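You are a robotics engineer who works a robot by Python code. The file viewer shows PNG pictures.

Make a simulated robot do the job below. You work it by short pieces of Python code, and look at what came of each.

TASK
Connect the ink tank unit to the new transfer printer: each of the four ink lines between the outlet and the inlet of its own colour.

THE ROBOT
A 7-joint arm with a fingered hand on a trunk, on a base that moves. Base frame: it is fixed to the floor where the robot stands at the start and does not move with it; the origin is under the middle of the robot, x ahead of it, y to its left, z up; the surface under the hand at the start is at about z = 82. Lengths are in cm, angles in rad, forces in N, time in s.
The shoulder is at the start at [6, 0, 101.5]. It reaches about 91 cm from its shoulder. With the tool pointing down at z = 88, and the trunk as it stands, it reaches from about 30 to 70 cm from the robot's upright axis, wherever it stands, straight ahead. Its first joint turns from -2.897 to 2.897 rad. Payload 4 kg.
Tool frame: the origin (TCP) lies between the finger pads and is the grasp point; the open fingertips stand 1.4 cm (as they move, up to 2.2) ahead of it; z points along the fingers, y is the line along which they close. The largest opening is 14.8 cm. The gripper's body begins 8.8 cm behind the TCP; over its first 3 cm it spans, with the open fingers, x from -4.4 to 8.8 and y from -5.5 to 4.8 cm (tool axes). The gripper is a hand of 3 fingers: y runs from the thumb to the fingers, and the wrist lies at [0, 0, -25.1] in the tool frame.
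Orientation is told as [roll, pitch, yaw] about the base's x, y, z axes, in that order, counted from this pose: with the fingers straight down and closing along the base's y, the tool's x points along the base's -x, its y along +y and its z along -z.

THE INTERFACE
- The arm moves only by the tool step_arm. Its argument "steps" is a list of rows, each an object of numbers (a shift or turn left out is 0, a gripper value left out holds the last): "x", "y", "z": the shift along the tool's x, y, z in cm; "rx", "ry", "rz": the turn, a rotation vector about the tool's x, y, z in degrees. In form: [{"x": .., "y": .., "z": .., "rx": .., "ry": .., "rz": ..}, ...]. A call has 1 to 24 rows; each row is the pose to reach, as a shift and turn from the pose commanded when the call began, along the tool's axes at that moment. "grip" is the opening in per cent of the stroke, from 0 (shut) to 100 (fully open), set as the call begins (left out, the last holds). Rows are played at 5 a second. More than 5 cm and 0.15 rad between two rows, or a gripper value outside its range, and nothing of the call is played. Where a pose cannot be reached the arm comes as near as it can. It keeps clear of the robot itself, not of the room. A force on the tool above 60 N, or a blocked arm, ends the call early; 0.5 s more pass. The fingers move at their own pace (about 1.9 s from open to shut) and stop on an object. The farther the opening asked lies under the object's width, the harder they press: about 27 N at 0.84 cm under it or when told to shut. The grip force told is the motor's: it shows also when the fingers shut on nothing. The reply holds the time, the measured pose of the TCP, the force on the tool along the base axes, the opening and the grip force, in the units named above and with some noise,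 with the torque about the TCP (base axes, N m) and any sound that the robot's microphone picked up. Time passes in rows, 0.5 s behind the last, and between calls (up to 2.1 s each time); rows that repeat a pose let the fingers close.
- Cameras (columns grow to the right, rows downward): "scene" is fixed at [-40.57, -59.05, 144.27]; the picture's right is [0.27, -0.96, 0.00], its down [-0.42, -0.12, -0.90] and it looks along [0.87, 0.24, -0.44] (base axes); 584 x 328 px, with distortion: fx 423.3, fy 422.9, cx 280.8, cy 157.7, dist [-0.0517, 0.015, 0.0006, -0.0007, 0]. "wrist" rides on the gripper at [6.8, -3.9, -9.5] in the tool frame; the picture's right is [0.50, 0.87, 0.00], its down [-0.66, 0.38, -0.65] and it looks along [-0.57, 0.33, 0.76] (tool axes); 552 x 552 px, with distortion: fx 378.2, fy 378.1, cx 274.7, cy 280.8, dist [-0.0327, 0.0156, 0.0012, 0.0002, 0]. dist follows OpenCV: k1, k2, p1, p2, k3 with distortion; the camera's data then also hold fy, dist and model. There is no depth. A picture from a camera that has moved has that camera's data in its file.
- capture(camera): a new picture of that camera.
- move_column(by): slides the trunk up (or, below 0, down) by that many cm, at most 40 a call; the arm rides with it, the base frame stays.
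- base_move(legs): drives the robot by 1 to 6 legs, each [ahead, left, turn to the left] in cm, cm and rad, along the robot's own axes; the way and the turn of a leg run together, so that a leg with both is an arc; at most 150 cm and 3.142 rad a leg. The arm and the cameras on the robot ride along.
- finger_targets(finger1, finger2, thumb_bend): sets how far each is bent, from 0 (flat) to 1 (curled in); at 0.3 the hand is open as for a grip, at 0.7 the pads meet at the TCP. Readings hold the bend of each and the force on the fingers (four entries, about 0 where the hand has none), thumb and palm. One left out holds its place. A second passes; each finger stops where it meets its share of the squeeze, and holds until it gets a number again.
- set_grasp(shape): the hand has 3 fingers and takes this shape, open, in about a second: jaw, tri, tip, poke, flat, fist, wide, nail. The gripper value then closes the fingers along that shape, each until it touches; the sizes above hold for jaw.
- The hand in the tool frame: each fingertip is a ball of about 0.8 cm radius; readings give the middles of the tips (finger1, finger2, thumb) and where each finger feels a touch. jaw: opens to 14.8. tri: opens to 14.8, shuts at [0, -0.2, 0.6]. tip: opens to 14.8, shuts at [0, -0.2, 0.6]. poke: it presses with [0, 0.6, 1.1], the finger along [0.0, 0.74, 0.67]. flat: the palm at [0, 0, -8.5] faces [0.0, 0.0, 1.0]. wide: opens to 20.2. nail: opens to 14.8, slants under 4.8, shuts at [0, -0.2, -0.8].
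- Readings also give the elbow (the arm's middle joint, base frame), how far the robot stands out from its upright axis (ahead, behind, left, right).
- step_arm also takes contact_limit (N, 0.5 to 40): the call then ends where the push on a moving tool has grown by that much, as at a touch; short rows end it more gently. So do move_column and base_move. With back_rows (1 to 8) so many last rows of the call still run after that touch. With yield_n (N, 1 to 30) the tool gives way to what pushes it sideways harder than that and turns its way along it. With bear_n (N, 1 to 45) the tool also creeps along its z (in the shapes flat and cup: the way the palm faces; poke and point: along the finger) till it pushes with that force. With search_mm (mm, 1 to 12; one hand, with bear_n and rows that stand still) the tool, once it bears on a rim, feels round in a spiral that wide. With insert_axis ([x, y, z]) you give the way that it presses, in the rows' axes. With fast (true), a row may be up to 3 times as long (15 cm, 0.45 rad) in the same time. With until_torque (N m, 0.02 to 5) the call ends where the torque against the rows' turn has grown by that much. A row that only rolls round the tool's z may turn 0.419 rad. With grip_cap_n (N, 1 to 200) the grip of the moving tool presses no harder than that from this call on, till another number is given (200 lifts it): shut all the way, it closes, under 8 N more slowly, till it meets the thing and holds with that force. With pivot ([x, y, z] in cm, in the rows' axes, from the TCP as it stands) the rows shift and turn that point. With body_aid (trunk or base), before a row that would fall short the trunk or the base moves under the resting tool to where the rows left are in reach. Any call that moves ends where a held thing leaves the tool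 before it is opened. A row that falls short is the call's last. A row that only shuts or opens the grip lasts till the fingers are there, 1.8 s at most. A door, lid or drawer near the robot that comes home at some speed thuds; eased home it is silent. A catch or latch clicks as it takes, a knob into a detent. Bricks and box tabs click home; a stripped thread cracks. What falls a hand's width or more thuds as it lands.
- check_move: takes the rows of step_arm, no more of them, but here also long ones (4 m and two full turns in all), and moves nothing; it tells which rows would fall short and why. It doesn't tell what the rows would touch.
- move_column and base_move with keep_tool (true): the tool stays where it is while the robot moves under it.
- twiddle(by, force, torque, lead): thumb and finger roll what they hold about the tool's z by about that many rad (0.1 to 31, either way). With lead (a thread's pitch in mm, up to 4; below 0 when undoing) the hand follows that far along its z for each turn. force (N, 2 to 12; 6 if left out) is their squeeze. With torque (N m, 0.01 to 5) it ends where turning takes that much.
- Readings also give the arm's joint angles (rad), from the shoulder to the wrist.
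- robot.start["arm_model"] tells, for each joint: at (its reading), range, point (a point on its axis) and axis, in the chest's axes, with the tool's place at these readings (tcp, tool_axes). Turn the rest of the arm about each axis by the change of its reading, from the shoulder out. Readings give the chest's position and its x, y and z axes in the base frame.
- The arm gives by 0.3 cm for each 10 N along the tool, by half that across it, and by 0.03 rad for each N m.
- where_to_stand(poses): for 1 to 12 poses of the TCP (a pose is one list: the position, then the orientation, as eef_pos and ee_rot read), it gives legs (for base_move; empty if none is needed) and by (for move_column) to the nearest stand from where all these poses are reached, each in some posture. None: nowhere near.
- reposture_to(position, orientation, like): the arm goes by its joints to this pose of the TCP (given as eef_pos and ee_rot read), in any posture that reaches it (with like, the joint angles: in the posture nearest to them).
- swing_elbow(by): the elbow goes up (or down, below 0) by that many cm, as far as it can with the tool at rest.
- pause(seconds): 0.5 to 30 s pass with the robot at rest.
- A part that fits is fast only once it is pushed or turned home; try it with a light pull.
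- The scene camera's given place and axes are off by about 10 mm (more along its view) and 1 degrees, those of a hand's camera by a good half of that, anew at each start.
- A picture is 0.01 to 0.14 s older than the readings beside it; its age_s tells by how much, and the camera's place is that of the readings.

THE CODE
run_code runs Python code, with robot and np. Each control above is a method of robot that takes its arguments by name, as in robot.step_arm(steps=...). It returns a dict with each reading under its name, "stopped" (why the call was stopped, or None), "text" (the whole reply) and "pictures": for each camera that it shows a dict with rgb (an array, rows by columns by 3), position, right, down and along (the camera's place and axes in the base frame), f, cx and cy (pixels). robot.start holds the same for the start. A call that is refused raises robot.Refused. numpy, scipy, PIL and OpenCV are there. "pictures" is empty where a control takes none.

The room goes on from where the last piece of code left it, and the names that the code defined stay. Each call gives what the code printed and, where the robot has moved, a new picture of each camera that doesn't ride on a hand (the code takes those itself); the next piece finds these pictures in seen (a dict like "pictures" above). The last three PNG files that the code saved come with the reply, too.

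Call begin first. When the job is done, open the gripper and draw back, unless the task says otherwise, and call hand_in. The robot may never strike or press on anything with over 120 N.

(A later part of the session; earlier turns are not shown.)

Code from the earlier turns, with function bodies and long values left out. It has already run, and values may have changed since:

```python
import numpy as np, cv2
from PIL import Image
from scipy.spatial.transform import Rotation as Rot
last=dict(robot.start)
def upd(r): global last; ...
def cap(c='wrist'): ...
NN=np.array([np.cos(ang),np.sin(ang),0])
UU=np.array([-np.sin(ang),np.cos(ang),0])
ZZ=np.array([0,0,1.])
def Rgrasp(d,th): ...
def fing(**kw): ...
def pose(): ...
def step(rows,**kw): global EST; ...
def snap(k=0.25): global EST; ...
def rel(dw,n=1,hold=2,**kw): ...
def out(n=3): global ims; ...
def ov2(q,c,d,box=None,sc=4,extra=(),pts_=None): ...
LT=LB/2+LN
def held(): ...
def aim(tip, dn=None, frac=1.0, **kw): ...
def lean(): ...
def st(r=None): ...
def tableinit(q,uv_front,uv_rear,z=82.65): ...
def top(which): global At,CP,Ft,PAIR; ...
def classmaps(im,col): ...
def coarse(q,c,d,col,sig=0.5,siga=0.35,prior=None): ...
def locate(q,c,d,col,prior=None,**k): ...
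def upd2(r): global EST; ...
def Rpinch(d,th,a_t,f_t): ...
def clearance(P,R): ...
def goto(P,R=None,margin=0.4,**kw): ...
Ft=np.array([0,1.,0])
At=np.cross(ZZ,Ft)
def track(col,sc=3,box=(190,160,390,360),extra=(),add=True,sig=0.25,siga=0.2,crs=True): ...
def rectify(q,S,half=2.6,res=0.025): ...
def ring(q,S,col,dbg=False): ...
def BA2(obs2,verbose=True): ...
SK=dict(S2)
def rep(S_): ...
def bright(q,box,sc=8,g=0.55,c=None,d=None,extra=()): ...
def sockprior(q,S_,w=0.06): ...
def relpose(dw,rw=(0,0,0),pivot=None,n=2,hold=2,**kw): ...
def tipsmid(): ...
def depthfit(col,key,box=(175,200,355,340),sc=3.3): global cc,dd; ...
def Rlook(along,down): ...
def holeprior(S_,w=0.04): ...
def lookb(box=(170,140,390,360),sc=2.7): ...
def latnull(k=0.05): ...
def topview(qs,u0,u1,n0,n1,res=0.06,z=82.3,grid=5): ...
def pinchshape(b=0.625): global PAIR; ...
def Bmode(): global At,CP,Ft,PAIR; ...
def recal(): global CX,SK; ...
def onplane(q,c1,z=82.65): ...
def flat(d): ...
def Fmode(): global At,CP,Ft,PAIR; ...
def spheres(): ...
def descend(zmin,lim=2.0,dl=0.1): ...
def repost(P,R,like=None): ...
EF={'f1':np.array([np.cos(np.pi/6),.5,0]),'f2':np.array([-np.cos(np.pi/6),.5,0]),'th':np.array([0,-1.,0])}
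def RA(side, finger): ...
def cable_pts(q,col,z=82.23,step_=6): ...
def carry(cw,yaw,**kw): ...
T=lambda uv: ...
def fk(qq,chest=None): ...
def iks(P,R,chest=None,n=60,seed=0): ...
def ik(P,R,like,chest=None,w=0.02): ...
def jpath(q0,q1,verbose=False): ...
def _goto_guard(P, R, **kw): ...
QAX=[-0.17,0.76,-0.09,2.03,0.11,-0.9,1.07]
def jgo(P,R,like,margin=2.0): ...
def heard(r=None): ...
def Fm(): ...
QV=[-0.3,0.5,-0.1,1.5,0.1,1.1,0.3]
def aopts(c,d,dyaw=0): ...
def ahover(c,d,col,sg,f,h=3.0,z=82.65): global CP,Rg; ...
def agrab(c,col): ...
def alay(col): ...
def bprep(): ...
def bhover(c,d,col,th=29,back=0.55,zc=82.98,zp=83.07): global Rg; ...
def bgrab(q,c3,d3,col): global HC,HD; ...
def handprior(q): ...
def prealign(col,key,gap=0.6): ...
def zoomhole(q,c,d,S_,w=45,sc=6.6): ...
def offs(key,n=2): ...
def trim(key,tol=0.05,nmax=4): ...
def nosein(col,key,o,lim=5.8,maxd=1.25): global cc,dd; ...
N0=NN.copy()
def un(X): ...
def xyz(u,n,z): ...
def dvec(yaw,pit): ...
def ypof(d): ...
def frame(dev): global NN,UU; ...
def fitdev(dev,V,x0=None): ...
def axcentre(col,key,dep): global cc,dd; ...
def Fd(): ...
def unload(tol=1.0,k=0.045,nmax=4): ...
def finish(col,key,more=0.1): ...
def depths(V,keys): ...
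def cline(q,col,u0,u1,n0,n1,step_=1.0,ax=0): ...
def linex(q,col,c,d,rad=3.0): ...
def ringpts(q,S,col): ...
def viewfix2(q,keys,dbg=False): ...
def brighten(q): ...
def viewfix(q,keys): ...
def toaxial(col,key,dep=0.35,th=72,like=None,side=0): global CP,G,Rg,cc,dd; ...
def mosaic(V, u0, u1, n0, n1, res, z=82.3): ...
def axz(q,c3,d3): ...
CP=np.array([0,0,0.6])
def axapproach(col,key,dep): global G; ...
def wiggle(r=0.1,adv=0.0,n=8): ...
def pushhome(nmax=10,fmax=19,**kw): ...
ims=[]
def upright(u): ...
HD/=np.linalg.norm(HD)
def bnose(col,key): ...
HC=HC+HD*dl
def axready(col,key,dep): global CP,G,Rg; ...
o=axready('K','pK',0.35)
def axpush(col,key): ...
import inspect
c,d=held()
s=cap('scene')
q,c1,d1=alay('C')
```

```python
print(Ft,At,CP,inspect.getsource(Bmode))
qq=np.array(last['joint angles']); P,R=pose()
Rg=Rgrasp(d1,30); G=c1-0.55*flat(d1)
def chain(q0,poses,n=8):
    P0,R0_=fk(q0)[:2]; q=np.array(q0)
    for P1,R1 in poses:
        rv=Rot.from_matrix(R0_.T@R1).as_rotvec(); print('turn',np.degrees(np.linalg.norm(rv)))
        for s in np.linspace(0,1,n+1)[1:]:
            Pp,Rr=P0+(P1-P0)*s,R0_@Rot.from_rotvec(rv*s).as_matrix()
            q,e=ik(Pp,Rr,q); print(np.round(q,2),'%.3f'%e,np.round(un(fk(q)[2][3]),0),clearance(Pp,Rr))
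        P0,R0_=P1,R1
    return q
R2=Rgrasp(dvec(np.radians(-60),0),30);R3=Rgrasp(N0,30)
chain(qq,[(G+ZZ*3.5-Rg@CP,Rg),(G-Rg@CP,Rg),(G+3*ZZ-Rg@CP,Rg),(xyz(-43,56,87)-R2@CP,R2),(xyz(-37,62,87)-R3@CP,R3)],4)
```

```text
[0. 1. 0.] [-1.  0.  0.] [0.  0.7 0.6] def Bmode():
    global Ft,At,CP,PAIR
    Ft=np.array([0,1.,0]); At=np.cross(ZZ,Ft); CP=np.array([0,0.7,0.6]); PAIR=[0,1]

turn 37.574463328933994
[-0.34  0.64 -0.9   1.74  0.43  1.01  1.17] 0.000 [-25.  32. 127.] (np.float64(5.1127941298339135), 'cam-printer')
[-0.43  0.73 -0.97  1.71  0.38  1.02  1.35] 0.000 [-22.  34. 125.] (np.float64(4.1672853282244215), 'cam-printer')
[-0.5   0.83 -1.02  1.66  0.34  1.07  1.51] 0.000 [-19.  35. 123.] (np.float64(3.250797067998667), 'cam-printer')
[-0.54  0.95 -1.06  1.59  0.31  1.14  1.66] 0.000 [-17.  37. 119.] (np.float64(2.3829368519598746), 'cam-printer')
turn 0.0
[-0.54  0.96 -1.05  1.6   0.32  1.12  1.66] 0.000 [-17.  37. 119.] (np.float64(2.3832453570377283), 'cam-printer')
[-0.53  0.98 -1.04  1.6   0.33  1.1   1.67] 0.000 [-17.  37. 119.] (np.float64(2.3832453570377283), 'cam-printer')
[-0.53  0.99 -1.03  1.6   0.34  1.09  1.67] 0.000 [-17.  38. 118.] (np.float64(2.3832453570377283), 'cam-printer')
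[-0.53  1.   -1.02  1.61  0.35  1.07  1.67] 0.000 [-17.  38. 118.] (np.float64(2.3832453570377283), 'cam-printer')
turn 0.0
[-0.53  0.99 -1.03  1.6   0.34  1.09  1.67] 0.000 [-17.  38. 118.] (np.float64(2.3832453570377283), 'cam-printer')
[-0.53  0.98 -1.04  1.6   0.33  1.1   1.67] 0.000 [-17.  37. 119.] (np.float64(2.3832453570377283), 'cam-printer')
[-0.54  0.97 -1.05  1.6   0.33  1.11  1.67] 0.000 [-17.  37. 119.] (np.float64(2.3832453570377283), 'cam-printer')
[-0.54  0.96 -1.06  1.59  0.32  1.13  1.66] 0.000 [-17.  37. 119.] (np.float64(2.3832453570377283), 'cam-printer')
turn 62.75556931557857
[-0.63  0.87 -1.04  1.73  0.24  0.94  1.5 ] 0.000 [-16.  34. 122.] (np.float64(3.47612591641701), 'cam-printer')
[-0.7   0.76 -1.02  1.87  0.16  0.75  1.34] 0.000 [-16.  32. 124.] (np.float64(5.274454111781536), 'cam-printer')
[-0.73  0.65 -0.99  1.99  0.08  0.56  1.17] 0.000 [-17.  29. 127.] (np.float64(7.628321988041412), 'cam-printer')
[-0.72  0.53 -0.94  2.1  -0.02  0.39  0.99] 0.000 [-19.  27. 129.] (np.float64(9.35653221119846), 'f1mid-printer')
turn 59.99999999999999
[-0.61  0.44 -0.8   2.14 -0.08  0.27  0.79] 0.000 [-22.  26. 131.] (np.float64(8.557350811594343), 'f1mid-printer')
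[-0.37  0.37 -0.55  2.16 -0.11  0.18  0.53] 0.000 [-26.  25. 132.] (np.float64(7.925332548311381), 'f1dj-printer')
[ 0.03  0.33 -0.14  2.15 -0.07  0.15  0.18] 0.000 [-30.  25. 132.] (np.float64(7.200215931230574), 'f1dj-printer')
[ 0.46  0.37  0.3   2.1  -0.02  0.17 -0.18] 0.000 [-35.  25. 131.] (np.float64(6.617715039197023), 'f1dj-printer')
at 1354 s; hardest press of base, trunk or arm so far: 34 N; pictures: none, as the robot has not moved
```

```python
q,c3,d3=bhover(c1,d1,'C',th=31,back=0.55,zc=82.98,zp=83.1); axz(q,c3,d3); print(clearance(*pose())); out()
```

```text
goto [-46.03  54.69  86.63] err 0.16 cm 0.5 deg stop  F(u,n,z) [0.13 0.23 0.23] []
fit C centre [-47.35  53.7   82.88] tool [-0.15 -0.52  4.07] yaw -122.1 pitch 4.0 tip [-49.25  52.5   83.03] med 0.20 [124, 15, 56]
on plane [-47.3   53.81  82.98]
goto [-46.07  54.59  84.35] err 0.08 cm 0.1 deg stop  F(u,n,z) [-0.59  0.36 -0.12] []
fit C centre [-47.38  53.71  83.07] tool [-0.01  0.7   1.94] yaw -120.6 pitch 5.3 tip [-49.31  52.57  83.28] med 0.22 [99, 0, 61]
on plane [-47.44  53.58  82.98]
goto [-46.19  54.34  83.25] err 0.15 cm 0.1 deg stop  F(u,n,z) [ 0.19 -0.   -0.42] []
t 1358.8 pinch [-46.96  53.87  83.07] F [ 0.19 -0.   -0.42] op 3.65 gf 0.1 tips [[2.06, 1.2, 0.58], [-2.02, 1.11, 0.59], [-0.01, 2.93, -3.89]] ff [0.0, 0.1, 0.1, 0.1, 0.0, 0.0] touch None stop  []
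fit C centre [-47.35  53.72  83.  ] tool [0.11 1.02 0.88] yaw -121.9 pitch 3.6 tip [-49.26  52.53  83.14] med 0.28 [73, 11, 67]
[-0.525, 0.998, -1.011, 1.609, 0.318, 1.068, 1.689] [-17.    37.54 118.02]
axis height at tips (tool z, want <=0.6): 0.51
(np.float64(2.7098909414565697), 'cam-printer')
at 1359 s; hardest press of base, trunk or arm so far: 34 N; pictures: scene, w.png
```

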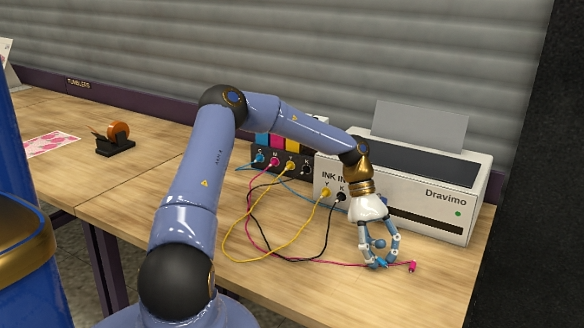

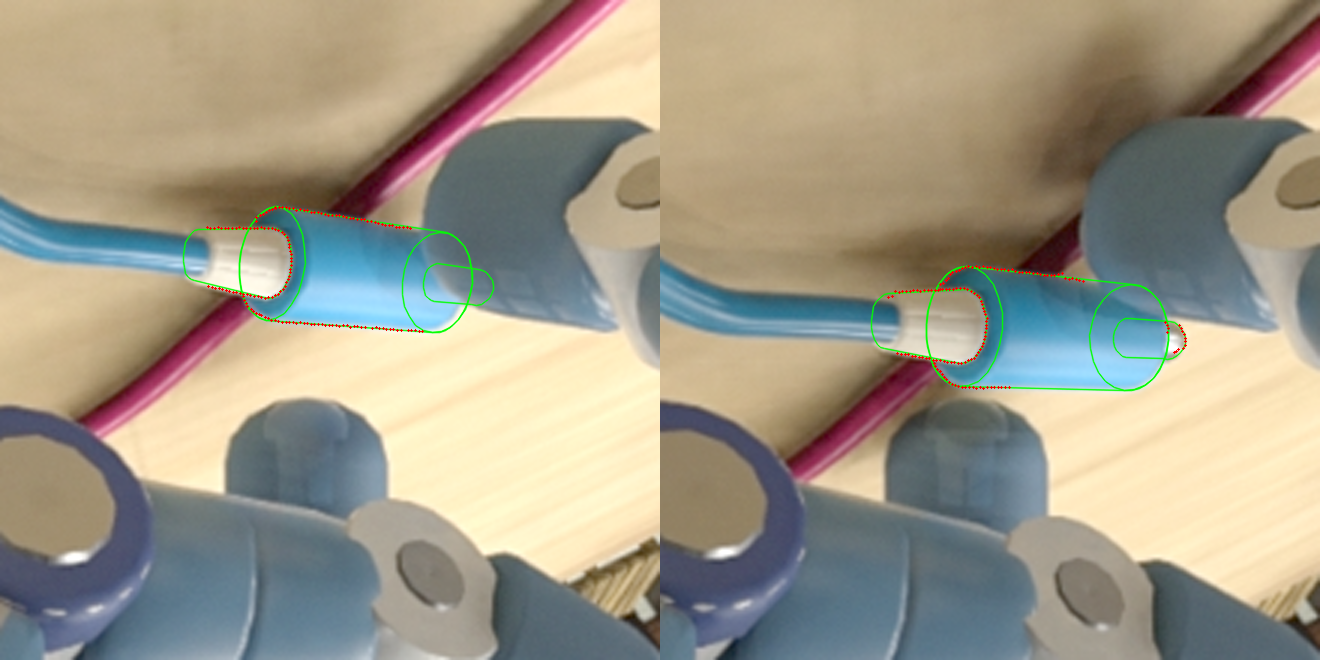

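```python
bgrab(q,c3,d3,'C'); upd(robot.pause(seconds=1)); q,c,d=track('C',crs=False); print(HC,HD); st(); out()
```

```text
{'finger1': 0.73, 'finger2': 0.73} -> [0.68, 0.67, 1.0] [[1.11, 0.4, 0.57], [-1.2, 0.49, 0.56], [-0.02, 2.95, -3.74]] [10.5, 6.8, 0.0, 0.1, 0.0, 0.0] gf 9.1 F [-1.4, -0.6, 5.3] None
t 1360.5 pinch [-46.95  53.85  83.07] F [-1.42 -0.04  4.72] op 3.75 gf 9.7 tips [[1.14, 0.42, 0.66], [-1.2, 0.49, 0.56], [-0.01, 2.89, -3.97]] ff [11.4, 7.2, 0.1, 0.0, 0.1, 0.0] touch [[0.66, 0.3, 0.96], [-0.75, 0.46, 0.63], None] stop  []
t 1362.4 pinch [-46.96  53.88  84.58] F [ 0.15  0.04 -0.05] op 3.82 gf 7.4 tips [[1.06, 0.29, 0.6], [-1.3, 0.31, 0.58], [-0.01, 2.89, -3.97]] ff [7.3, 7.4, 0.1, 0.1, 0.0, 0.1] touch [[0.51, 0.33, 0.72], [-0.68, 0.35, 0.69], None] stop  []
fit C centre [-46.74  53.99  84.35] tool [-0.01  0.4   0.63] yaw -119.5 pitch 10.4 tip [-48.67  52.9   84.76] med 0.23 [26, 4, 73]
[-0.01  0.4   0.63] [0.05 0.94 0.35]
fit C centre [-46.73  53.93  84.3 ] tool [-0.    0.39  0.69] yaw -119.0 pitch 9.0 tip [-48.67  52.85  84.65] med 0.27 [32, 4, 73]
[-0.    0.39  0.69] [0.06 0.93 0.37]
t 1363.4 pinch [-46.91  53.82  84.53] F [ 0.09 -0.29 -0.26] op 3.82 gf 7.2 tips [[1.06, 0.29, 0.6], [-1.3, 0.31, 0.58], [-0.01, 2.89, -3.97]] ff [7.5, 7.4, 0.0, 0.1, 0.1, 0.1] touch [[0.54, 0.3, 0.66], [-0.74, 0.27, 0.58], None] stop  []
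at 1363 s; hardest press of base, trunk or arm so far: 34 N; pictures: scene, w.png
```

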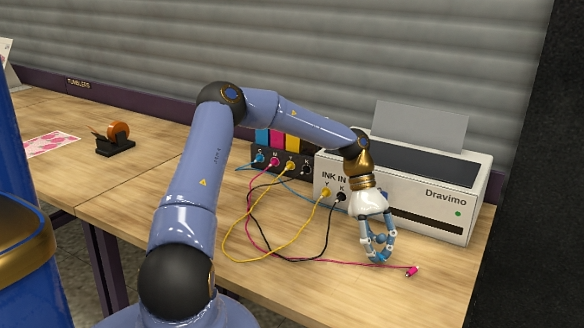

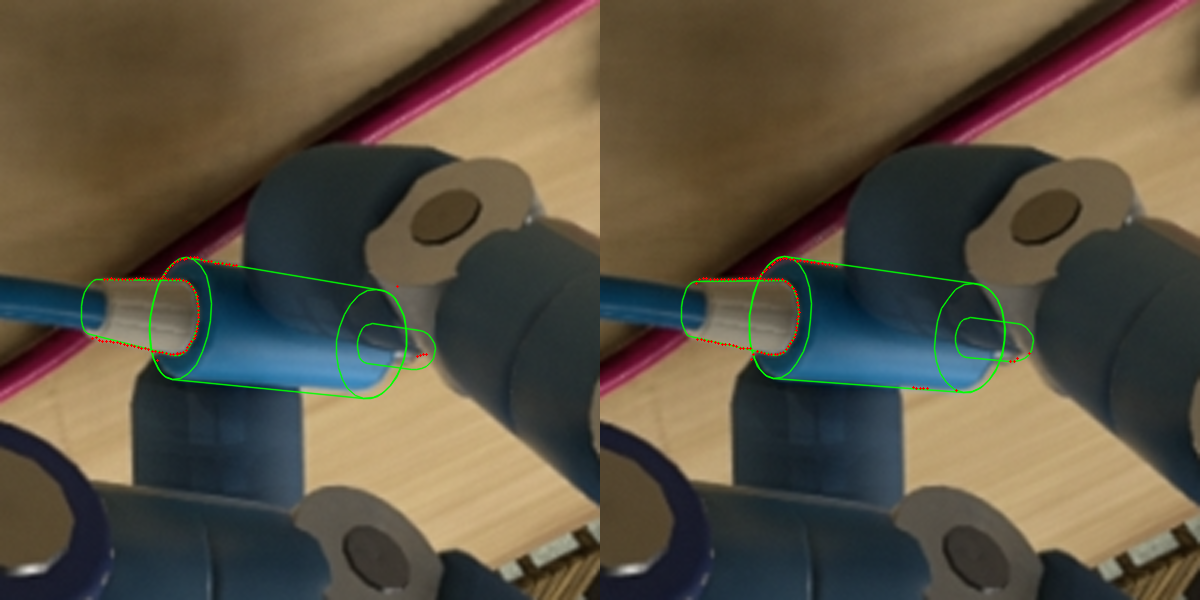

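```python
ims.clear()
carry(xyz(-45.5,54.5,86.5),np.radians(-100)); q,c,d=track('C',crs=False,sc=2.2); print(HC,HD)
carry(xyz(-43,56,87),np.radians(-60)); q,c,d=track('C',crs=False,sc=2.2); print(HC,HD); st(); print(last['joint angles'],un(np.array(last['elbow'])))
out()
```

```text
goto [-44.83  54.66  86.89] err 0.08 cm 0.3 deg stop  F(u,n,z) [-0.07  0.41 -0.16] []
fit C centre [-45.56  54.5   86.51] tool [-0.    0.41  0.68] yaw -99.2 pitch 10.1 tip [-47.75  54.14  86.9 ] med 0.24 [36, 14, 72]
[-0.    0.41  0.68] [0.07 0.93 0.35]
goto [-42.37  55.69  87.37] err 0.11 cm 0.3 deg stop  F(u,n,z) [ 0.09 -0.07 -0.06] []
fit C centre [-42.88  55.89  87.07] tool [-0.01  0.32  0.56] yaw -64.3 pitch 8.5 tip [-44.88  56.86  87.41] med 0.19 [24, 16, 66]
[-0.01  0.32  0.56] [-0.    0.93  0.38]
t 1368.4 pinch [-43.18  56.05  87.23] F [ 0.09 -0.07 -0.06] op 3.83 gf 7.5 tips [[1.1, 0.29, 0.65], [-1.16, 0.29, 0.64], [-0.05, 2.86, -3.88]] ff [7.2, 7.5, 0.0, 0.0, 0.0, 0.0] touch [[0.47, 0.34, 0.7], [-0.72, 0.29, 0.56], None] stop  []
[-0.745, 0.567, -0.963, 2.068, -0.01, 0.436, 1.065] [-18.14  27.19 128.37]
at 1368 s; hardest press of base, trunk or arm so far: 34 N; pictures: scene, w.png
```

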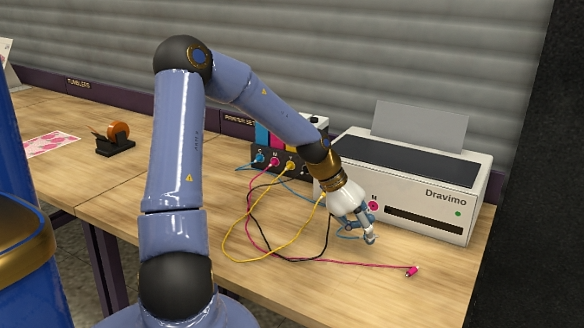

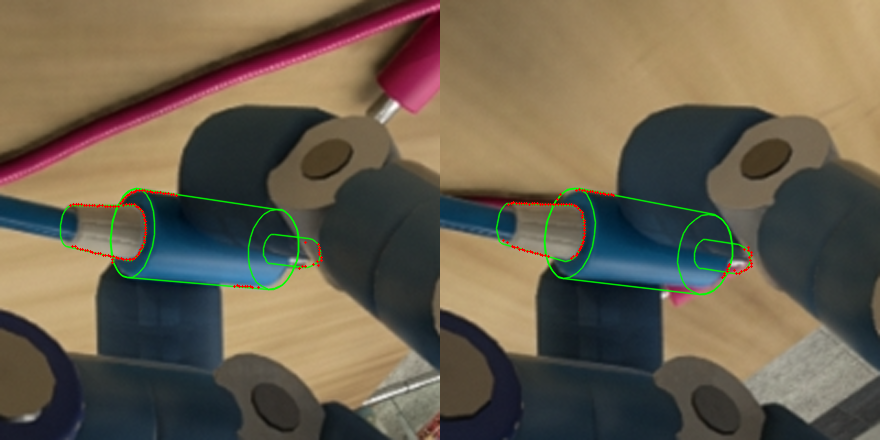

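```python
frame('p'); S_=SK['pC']
aim(xyz(-41,61,87),dvec(np.radians(-30),0)); q,c,d=track('C',crs=False,sc=2.2); print(HC,HD,last['joint angles'],un(np.array(last['elbow'])))
aim(S_-NN*5.5+ZZ*0.5-UU*3); q,c,d=track('C',crs=False,sc=2.2); print(HC,HD,last['joint angles'],un(np.array(last['elbow']))); st()
P,R=pose(); 
for dep in (0,0.4,0.8): print(clearance(S_+NN*dep-R@(HC+HD*LT),R))
out()
```

```text
goto [-39.61  58.61  87.4 ] err 0.11 cm 0.3 deg stop  F(u,n,z) [-0.2  -0.1   0.04] []
fit C centre [-39.88  59.1   86.96] tool [-0.01  0.31  0.66] yaw -28.4 pitch -1.2 tip [-40.95  61.08  86.91] med 0.19 [48, 13, 74]
[-0.01  0.31  0.66] [0.03 0.92 0.4 ] [-0.23, 0.382, -0.44, 2.028, 0.058, 0.4, 0.33] [-27.6   26.19 131.4 ]
goto [-37.22  61.8   87.44] err 0.10 cm 0.2 deg stop  F(u,n,z) [-0.12  0.56 -0.39] []
fit C centre [-37.25  62.35  86.94] tool [-0.01  0.31  0.68] yaw 1.4 pitch 0.2 tip [-37.19  64.6   86.95] med 0.24 [47, 5, 74]
[-0.01  0.31  0.68] [0.04 0.92 0.4 ] [0.171, 0.396, -0.023, 1.963, 0.201, 0.382, -0.339] [-32.29  26.98 131.15]
t 1374.1 pinch [-37.24  62.68  87.18] F [-0.12  0.56 -0.39] op 3.82 gf 7.4 tips [[1.1, 0.29, 0.65], [-1.16, 0.29, 0.64], [-0.1, 2.89, -3.78]] ff [7.3, 7.3, 0.0, 0.0, 0.0, 0.0] touch [[0.48, 0.17, 0.6], [-0.74, 0.3, 0.61], None] stop  []
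(np.float64(0.8305726769190187), 'f1dj-printer')
(np.float64(0.4305929018200061), 'f1dj-printer')
(np.float64(0.030613126720979267), 'f1dj-printer')
at 1374 s; hardest press of base, trunk or arm so far: 34 N; pictures: scene, w.png
```

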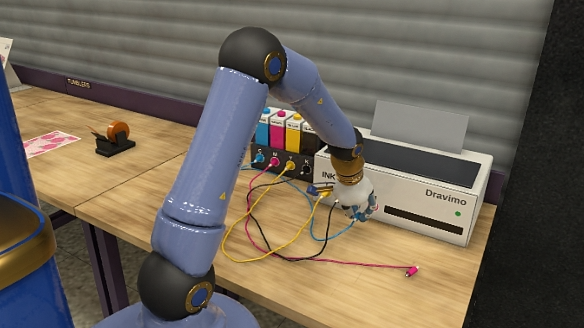

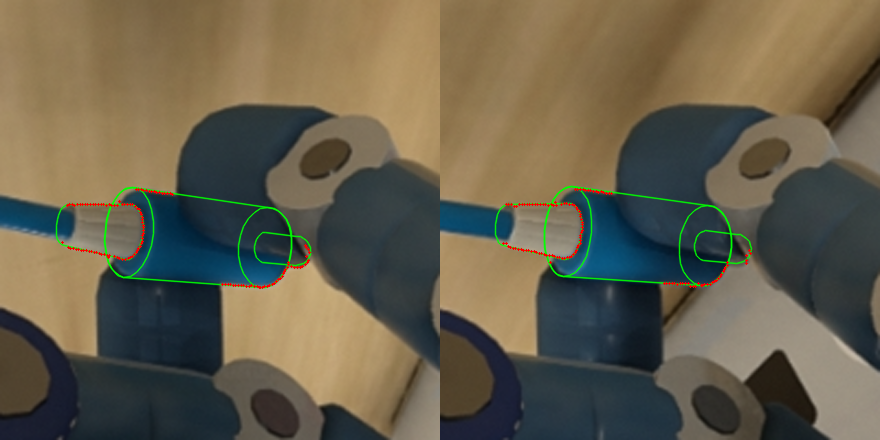

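```python
ims.clear(); S_=SK['pC']; bnose('C','pC')
```

```text
goto [-37.2   62.8   87.46] err 0.20 cm 0.1 deg stop  F(u,n,z) [-0.16  0.52 -0.38] []
goto [-34.18  64.77  86.96] err 0.14 cm 0.1 deg stop  F(u,n,z) [0.02 0.48 0.  ] []
[0.047, 0.466, -0.077, 1.866, 0.159, 0.414, -0.202]
fit C centre [-34.26  65.24  86.47] tool [-0.01  0.31  0.68] yaw 1.5 pitch -0.0 tip [-34.2   67.49  86.47] med 0.26 [45, 5, 73]
[0.06 0.92 0.39]
goto [-34.16  66.62  86.96] err 0.14 cm 0.2 deg stop  F(u,n,z) [ 0.03  0.38 -0.11] []
   e [ 0.06 -0.    0.03] tip-socket [-0.1  -0.71 -0.04]
   e [ 0.01 -0.    0.06] tip-socket [ 0.07 -0.7  -0.06]
   e [-0.06  0.    0.03] tip-socket [ 0.08 -0.69  0.02]
   e [-0.08  0.   -0.  ] tip-socket [ 0.04 -0.7   0.02]
[('pY', 14), ('pK', 42), ('pC', 31), ('pM', 10)]
(np.float64(1.4662917463816427), 'f1dj-printer')
push stopped in row 16: the force on the tool changed by as much as was asked; the commanded pose now lies on the row's line, as far along as the tool got [-0.11 -2.88  0.5 ] moved 1.30 []
  depth 0.16 yaw 1.4 pitch -2.6 fix [-0.02  0.   -0.01] F [-0.6  -0.43 -0.43] ff [8.1, 8.5] tips [[1.02, -0.08, 0.59], [-1.2, 0.1, 0.62]] touch [[0.54, 0.02, 0.52], [-0.69, 0.06, 0.45], None] None []
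t 1385.1 pinch [-34.23  68.6   86.8 ] F [-0.6  -0.43 -0.43] op 3.88 gf 8.5 tips [[1.02, -0.08, 0.59], [-1.2, 0.1, 0.62], [-0.02, 2.86, -3.8]] ff [8.1, 8.5, 0.1, 0.1, 0.1, 0.0] touch [[0.54, 0.02, 0.52], [-0.69, 0.06, 0.45], None] stop  []
(np.float64(0.42870718689767107), 'f1mid-printer')
[-0.4  -0.05  0.25]
[-0.06  1.53  0.03]
at 1387 s; hardest press of base, trunk or arm so far: 34 N; pictures: scene, w.png
```

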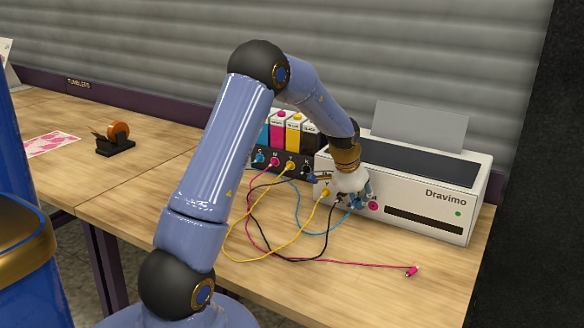

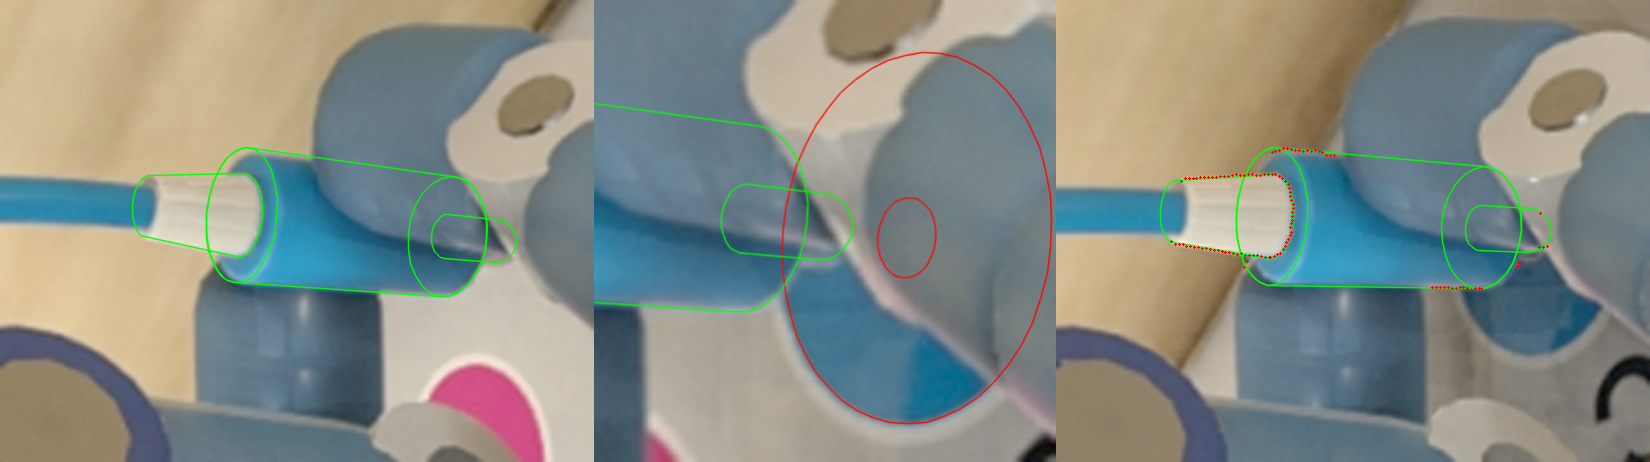

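```python
r=rel(NN*0.95,n=5,hold=0); print(Fd(),heard()); rel(-NN*0.55); st()
depthfit('C','pC')
for i in range(4):
    rel(-NN*0.12,n=1,hold=3); print(Fd())
    if Fd()[1]>1.2: break
out()
```

```text
[-0.74 -7.48  0.3 ] []
t 1389.2 pinch [-34.26  68.76  86.76] F [ 0.41 -2.02  0.75] op 4.05 gf 8.3 tips [[1.02, -0.05, 0.6], [-1.22, 0.09, 0.52], [0.02, 2.87, -4.01]] ff [8.2, 8.2, 0.1, 0.0, 0.0, 0.0] touch [[0.51, -0.03, 0.6], [-0.69, 0.05, 0.51], None] stop  []
  depth 0.34 yaw 4.9 pitch 2.6 fix [-0.04  0.    0.02] F [ 0.41 -2.02  0.75] ff [8.2, 8.2] tips [[1.02, -0.05, 0.6], [-1.22, 0.09, 0.52]] touch [[0.51, -0.03, 0.6], [-0.69, 0.05, 0.51], None] None []
[-0.22 -1.27 -0.06]
[-0.35  0.18  0.2 ]
[ 0.05  1.53 -0.3 ]
at 1392 s; hardest press of base, trunk or arm so far: 34 N; pictures: scene, w.png
```

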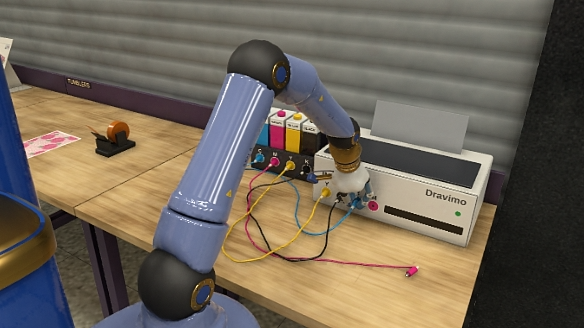

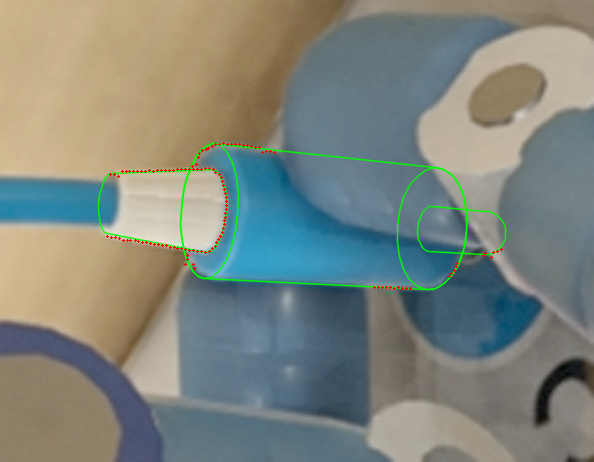

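```python
r=rel(NN*0.85,n=5,hold=0); print(Fd(),heard()); rel(-NN*0.6); st()
fing(finger1=0.655,finger2=0.655); upd(robot.pause(seconds=0.5)); depthfit('C','pC'); out()
```

```text
[-0.16 -6.5  -0.1 ] []
t 1394.2 pinch [-34.28  68.64  86.74] F [-0.28 -1.95 -0.8 ] op 4.02 gf 8.3 tips [[0.97, -0.15, 0.57], [-1.2, 0.15, 0.6], [0.02, 2.87, -4.01]] ff [7.8, 8.3, 0.0, 0.0, 0.1, 0.0] touch [[0.52, 0.01, 0.58], [-0.72, 0.06, 0.57], None] stop  []
{'finger1': 0.655, 'finger2': 0.655} -> [0.65, 0.65, 0.99] [[1.61, 0.9, 0.59], [-1.51, 0.9, 0.61], [0.0, 2.86, -3.75]] [0.0, 0.1, 0.1, 0.1, 0.0, 0.0] gf 0.0 F [0.2, 0.0, -0.5] None
  depth 0.39 yaw 3.3 pitch -0.1 fix [-0.05  0.   -0.06] F [ 0.24  0.14 -0.17] ff [0.1, 0.0] tips [[1.52, 0.89, 0.63], [-1.51, 0.9, 0.61]] touch None None []
at 1396 s; hardest press of base, trunk or arm so far: 34 N; pictures: scene, w.png
```

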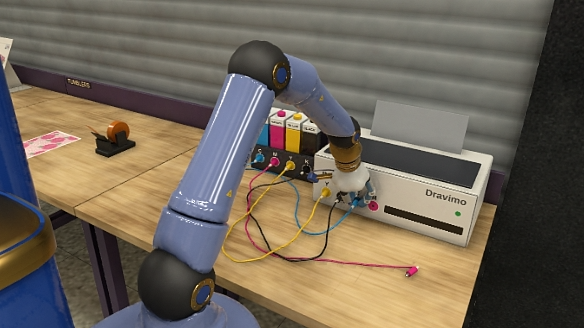

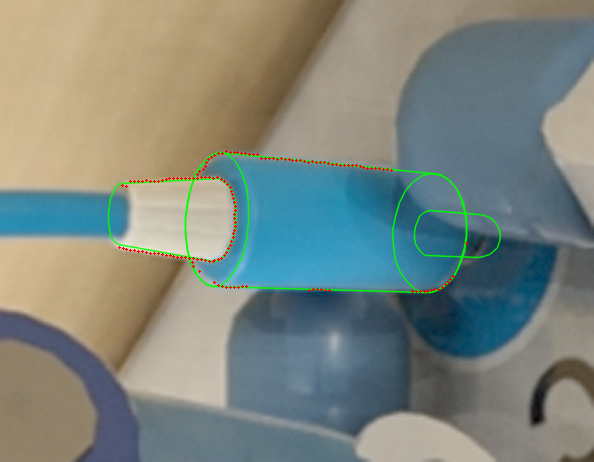

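```python
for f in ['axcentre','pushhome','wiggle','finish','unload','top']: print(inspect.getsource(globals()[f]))
o=axready('C','pC',0.38); print(un(o)); out()
```

```text
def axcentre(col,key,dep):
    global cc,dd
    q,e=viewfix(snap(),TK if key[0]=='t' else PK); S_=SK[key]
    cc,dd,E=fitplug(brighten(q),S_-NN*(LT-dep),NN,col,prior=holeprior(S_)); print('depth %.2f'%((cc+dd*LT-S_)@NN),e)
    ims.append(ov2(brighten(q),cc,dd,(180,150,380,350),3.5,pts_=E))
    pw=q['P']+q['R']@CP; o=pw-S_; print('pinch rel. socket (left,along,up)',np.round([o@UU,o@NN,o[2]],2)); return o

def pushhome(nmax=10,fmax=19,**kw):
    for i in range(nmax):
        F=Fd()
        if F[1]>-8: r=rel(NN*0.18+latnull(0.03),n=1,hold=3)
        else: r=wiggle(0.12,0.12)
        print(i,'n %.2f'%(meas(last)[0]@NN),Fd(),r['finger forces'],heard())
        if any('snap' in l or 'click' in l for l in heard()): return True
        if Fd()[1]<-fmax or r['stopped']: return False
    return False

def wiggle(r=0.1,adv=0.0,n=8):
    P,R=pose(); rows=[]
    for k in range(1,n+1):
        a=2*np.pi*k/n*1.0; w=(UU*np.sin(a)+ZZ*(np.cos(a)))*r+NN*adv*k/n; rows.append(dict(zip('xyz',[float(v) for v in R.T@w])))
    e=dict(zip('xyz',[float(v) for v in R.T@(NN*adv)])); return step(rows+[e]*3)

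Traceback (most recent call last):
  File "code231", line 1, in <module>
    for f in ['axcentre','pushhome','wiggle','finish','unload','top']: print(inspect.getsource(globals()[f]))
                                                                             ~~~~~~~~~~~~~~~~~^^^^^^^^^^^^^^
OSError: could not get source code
at 1396 s; hardest press of base, trunk or arm so far: 34 N; pictures: none, as the robot has not moved
```

```python
o=axready('C','pC',0.38); print(un(o)); out()
```

```text
{'finger1': 0.64, 'finger2': 0.64} -> [0.64, 0.64, 1.0] [[1.63, 0.86, 0.66], [-1.62, 0.92, 0.58], [0.0, 2.86, -3.75]] [0.0, 0.0, 0.0, 0.0, 0.0, 0.0] gf 0.2 F [0.4, -0.3, -0.1] None
goto [-34.22  65.98  89.55] err 0.18 cm 0.4 deg stop  F(u,n,z) [ 0.4  -0.19  0.59] []
goto [-34.23  61.96  94.55] err 0.11 cm 0.2 deg stop  F(u,n,z) [ 0.06 -0.52  0.44] []
repost None [0.056, 0.323, -0.136, 2.498, -0.234, -0.948, 1.168] elbow [-31.02  24.69 131.97]
goto [-34.22  63.89  92.06] err 0.31 cm 0.1 deg stop  F(u,n,z) [-0.11  0.08  0.64] []
goto [-34.19  66.39  89.06] err 0.30 cm 0.3 deg stop  F(u,n,z) [ 0.13  0.92 -0.6 ] []
goto [-34.19  66.89  86.56] err 0.22 cm 0.3 deg stop  F(u,n,z) [0.11 0.01 1.29] []
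t 1407.8 pinch [-34.17  67.52  86.48] F [0.11 0.01 1.29] op 2.51 gf 0.1 tips [[1.78, 1.0, 0.57], [-1.77, 0.96, 0.59], [0.0, -2.06, 0.61]] ff [0.0, 0.0, 0.1, 0.0, 0.0, 0.0] touch None stop  []
[-30.97  36.86 122.93] (np.float64(1.3098689485913808), 'f1-printer')
fit C centre [-34.56  68.61  86.21] tool [-0.3   0.34  1.73] yaw 7.1 pitch 3.5 tip [-34.29  70.84  86.34] med 0.25 [144, 8, 39]
depth 0.76 [-0.01  0.   -0.02]
pinch rel. socket (left,along,up) [ 0.05 -2.57  0.03]
[ 0.02 -2.57  0.03]
at 1408 s; hardest press of base, trunk or arm so far: 34 N; pictures: scene, w.png
```

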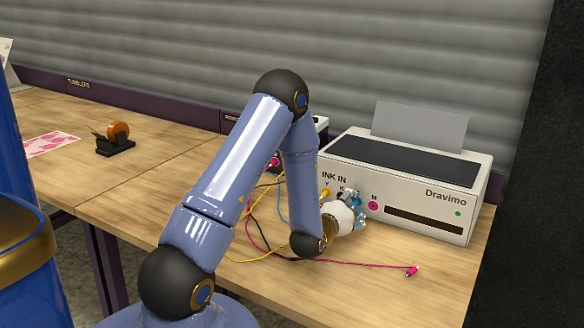

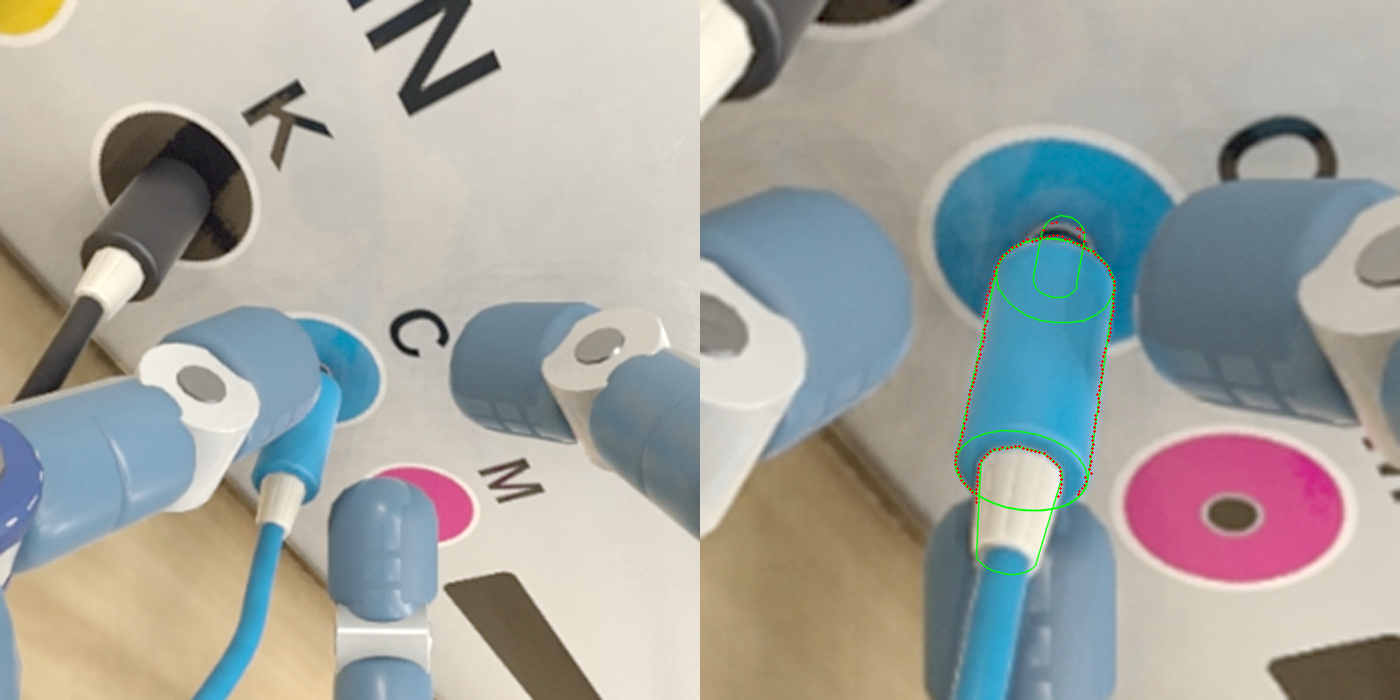

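```python
ok=axpush('C','pC'); out()
```

```text
t 1410.8 pinch [-34.14  67.53  86.48] F [-0.19 -0.05  0.9 ] op 0.63 gf 14.0 tips [[0.97, 0.37, 0.67], [-1.14, 0.75, 0.58], [0.03, -1.0, 0.51]] ff [12.9, 14.1, 0.1, 0.1, 12.3, 0.0] touch [[0.44, 0.3, 0.69], [-0.63, 0.46, 0.48], [-0.21, -0.48, 0.64]] stop  []
0 n 66.75 [-0.38 -4.35  1.32] [16.7, 17.9, 0.1, 0.0, 16.2, 0.0] []
1 n 66.77 [-0.86 -7.31  0.33] [16.7, 18.2, 0.1, 0.0, 16.4, 0.0] []
2 n 66.66 [-0.34 -9.46  0.64] [17.4, 18.4, 0.1, 0.0, 16.8, 0.0] []
3 n 66.79 [ -0.18 -10.69   0.13] [17.4, 18.2, 0.1, 0.0, 17.5, 0.0] []
4 n 66.77 [  0.32 -11.51  -0.22] [17.6, 18.3, 0.0, 0.1, 18.4, 0.0] []
5 n 67.05 [ 0.36 -8.36  0.05] [17.2, 18.1, 0.0, 0.1, 18.0, 0.0] []
6 n 67.13 [ 0.05 -9.41  0.3 ] [17.6, 18.2, 0.1, 0.0, 17.8, 0.1] ['heard: snap']
True
more [ -0.29 -11.84   0.8 ] []
   unloaded [-0.74 -1.95  0.24]
pull [-1.86  0.1  -1.59] []
pull [-0.01  3.25 -0.21] []
pull [0.5  6.44 0.37] []
   unloaded [-0.26  0.67 -0.73]
fit C centre [-34.3   68.87  86.41] tool [-0.04  0.14  1.37] yaw 2.6 pitch -0.9 tip [-34.2   71.12  86.38] med 0.21 [138, 4, 47]
depth 1.05 [ 0.07 -0.    0.02]
goto [-34.11  66.32  87.43] err 0.20 cm 0.1 deg stop  F(u,n,z) [-0.23 -0.27  0.21] []
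goto [-34.12  63.99  93.46] err 0.13 cm 0.1 deg stop  F(u,n,z) [ 0.42 -0.3   0.48] []
at 1435 s; hardest press of base, trunk or arm so far: 34 N; pictures: scene, w.png
```

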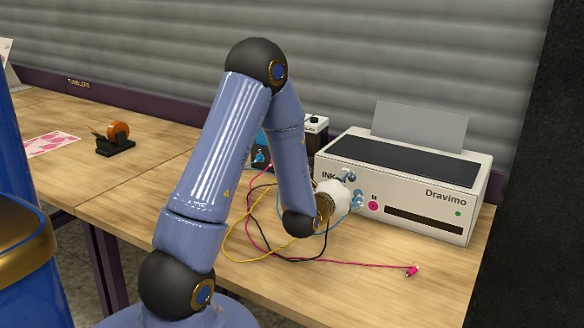

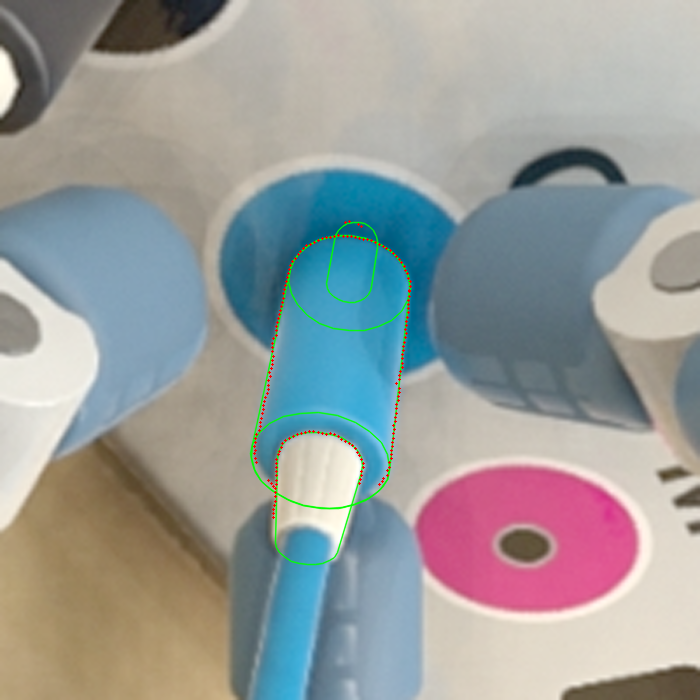

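```python
frame('none')
goto(pose()[0]-N0*4+ZZ*4); upright(-45)
upd(robot.set_grasp(shape='nail')); step([{}]*8,grip=60,grip_cap_n=200)
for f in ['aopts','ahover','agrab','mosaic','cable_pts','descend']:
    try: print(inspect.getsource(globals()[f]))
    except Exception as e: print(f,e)
q=snap(); print(un(pose()[0]),last['joint angles'])
Image.fromarray(q['rgb']).save('w.png')
Image.fromarray(topview([q],-65,-20,38,72,res=0.05)).save('t.png')
```

```text
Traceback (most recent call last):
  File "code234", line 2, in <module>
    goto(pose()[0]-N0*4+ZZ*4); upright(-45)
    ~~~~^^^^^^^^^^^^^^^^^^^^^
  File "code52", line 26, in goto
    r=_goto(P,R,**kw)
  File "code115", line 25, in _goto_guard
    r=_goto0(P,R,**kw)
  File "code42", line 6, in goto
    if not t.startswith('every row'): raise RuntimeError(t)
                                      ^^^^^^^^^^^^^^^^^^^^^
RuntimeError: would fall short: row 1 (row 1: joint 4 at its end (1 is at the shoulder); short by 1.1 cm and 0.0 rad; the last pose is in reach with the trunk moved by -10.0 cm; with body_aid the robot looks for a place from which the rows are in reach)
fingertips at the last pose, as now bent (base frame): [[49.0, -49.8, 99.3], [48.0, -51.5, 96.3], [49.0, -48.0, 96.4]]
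at 1435 s; hardest press of base, trunk or arm so far: 34 N; pictures: scene
```

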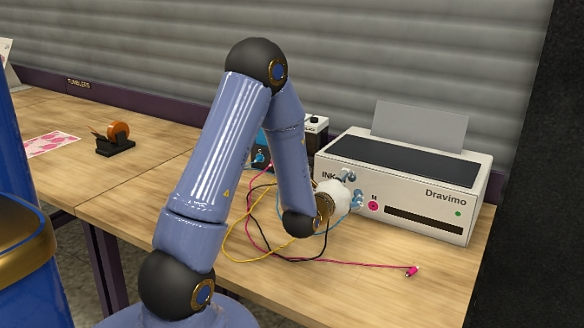

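```python
goto(pose()[0]-N0*0.5+ZZ*3); print(last['joint angles']); upright(-45)
upd(robot.set_grasp(shape='nail')); step([{}]*8,grip=60,grip_cap_n=200)
q=snap(); print(un(pose()[0]),last['joint angles'])
Image.fromarray(q['rgb']).save('w.png')
Image.fromarray(topview([q],-65,-20,38,72,res=0.05)).save('t.png')
```

```text
goto [-34.07  63.51  96.5 ] err 0.22 cm 0.3 deg stop  F(u,n,z) [-0.02 -0.42  0.  ] []
[0.037, 0.394, -0.154, 2.478, -0.206, -1.143, 1.166]
(4.42, 42, 97, ((np.float64(4.219162593793024), 'f1-printer'), np.float64(130.88892929578967), np.float64(91.39405121495349)))
repost None [0.178, 0.04, -0.291, 2.044, 0.01, 1.061, -0.471] elbow [-31.45  15.3  134.67]
[-44.93  42.02  97.02] [0.178, 0.04, -0.291, 2.044, 0.01, 1.061, -0.469]
at 1443 s; hardest press of base, trunk or arm so far: 34 N; pictures: scene, w.png, t.png
```

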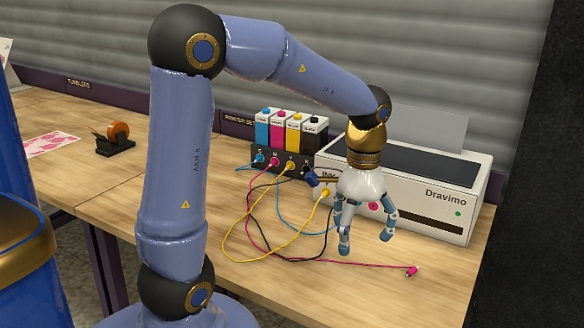

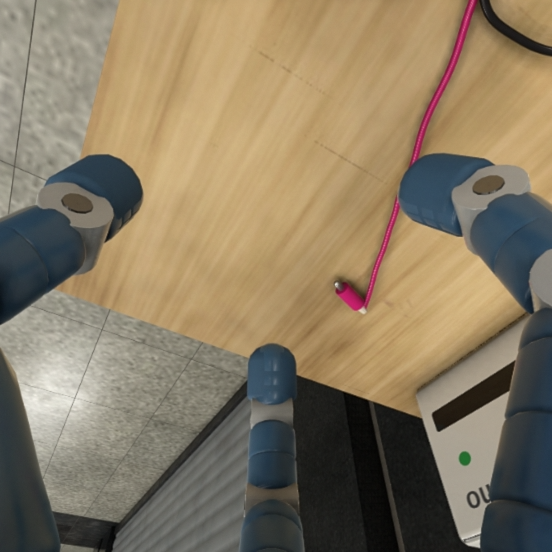

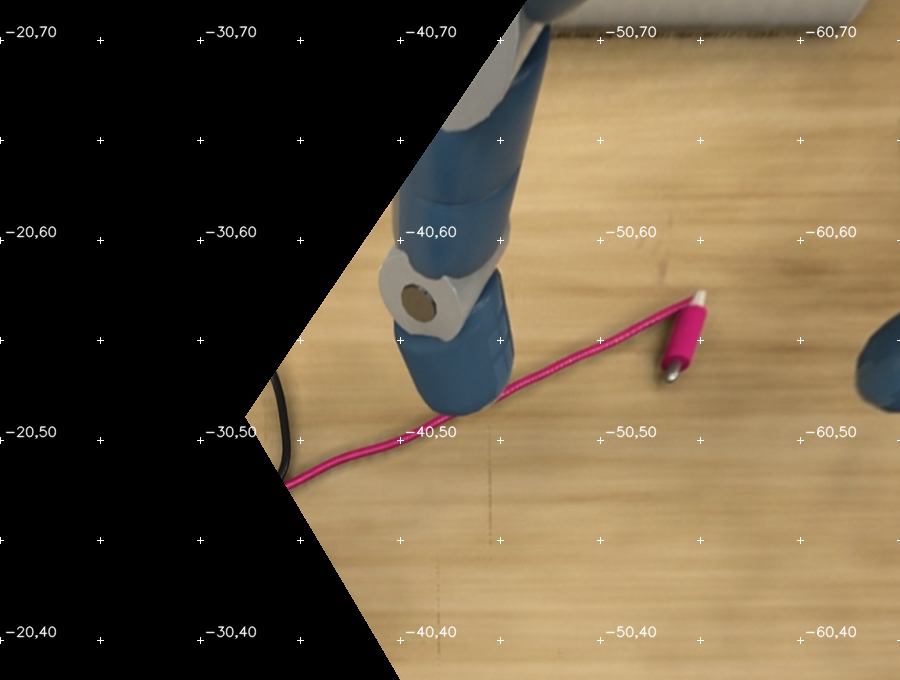

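```python
V=[q]; R=pose()[1]
for u,n,z in [(-33,50,99),(-22,50,99),(-12,52,99),(-22,58,102)]:
    goto(xyz(u,n,z),R); V.append(snap())
goto(xyz(-35,50,99),R)
Image.fromarray(mosaic(V,-62,0,35,74,0.05)).save('t.png')
```

```text
goto [-33.  50.  99.] err 0.08 cm 0.3 deg stop  F(u,n,z) [ 0.5   0.16 -0.1 ] []
goto [-22.  50.  99.] err 0.11 cm 0.2 deg stop  F(u,n,z) [0.54 0.13 0.62] []
goto [-12.  52.  99.] err 0.23 cm 0.2 deg stop  F(u,n,z) [0.91 0.38 0.27] []
goto [-22.  58. 102.] err 0.10 cm 0.2 deg stop  F(u,n,z) [-0.61  0.01  0.48] []
goto [-35.  50.  99.] err 0.17 cm 0.2 deg stop  F(u,n,z) [-0.33 -0.42 -0.23] []
at 1451 s; hardest press of base, trunk or arm so far: 34 N; pictures: scene, t.png
```

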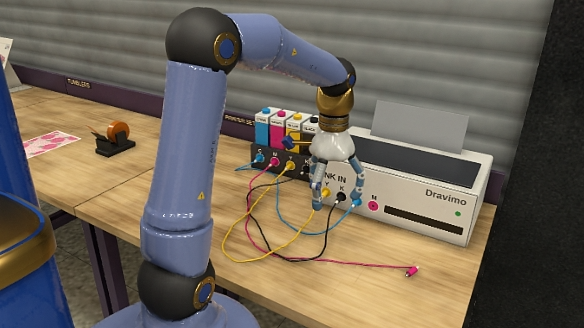

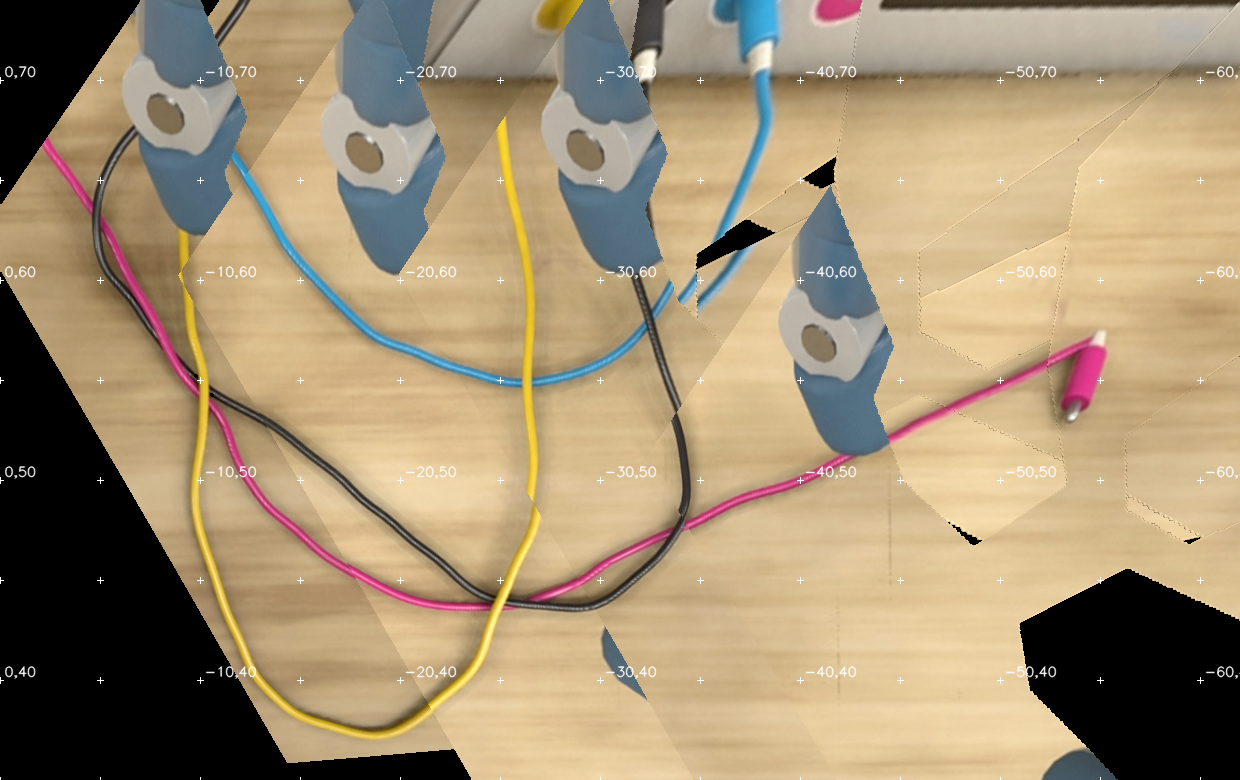

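```python
c=xyz(-54.0,54.9,82.65); d=dvec(np.radians(162),0)
c,d,E=locate(V[0],c,d,'M'); c=onplane(V[0],c,82.65); d=flat(d); print(un(c),np.degrees(ypof(d)))
step([{}]*8,grip=17,grip_cap_n=200)
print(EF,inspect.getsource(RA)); aopts(c,d)
```

```text
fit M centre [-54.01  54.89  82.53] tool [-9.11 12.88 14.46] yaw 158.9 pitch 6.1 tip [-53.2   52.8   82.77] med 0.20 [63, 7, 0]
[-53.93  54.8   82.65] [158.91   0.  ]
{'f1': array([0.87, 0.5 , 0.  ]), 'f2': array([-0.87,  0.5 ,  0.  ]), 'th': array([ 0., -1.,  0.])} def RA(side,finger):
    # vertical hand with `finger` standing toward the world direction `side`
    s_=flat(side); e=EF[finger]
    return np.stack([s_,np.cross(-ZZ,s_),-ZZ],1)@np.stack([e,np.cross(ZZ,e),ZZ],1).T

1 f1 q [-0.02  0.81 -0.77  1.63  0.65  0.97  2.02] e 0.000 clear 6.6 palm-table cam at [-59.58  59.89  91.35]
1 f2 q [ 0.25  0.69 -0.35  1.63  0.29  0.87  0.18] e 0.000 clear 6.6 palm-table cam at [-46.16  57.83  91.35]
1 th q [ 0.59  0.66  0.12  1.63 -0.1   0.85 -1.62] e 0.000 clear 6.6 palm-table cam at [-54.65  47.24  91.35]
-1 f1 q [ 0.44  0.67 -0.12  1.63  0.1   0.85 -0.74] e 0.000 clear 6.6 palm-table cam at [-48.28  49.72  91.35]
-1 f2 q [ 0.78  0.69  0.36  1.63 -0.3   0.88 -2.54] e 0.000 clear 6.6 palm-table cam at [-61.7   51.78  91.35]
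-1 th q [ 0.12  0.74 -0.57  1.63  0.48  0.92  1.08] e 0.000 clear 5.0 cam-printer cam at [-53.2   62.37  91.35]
at 1454 s; hardest press of base, trunk or arm so far: 34 N; pictures: scene
```

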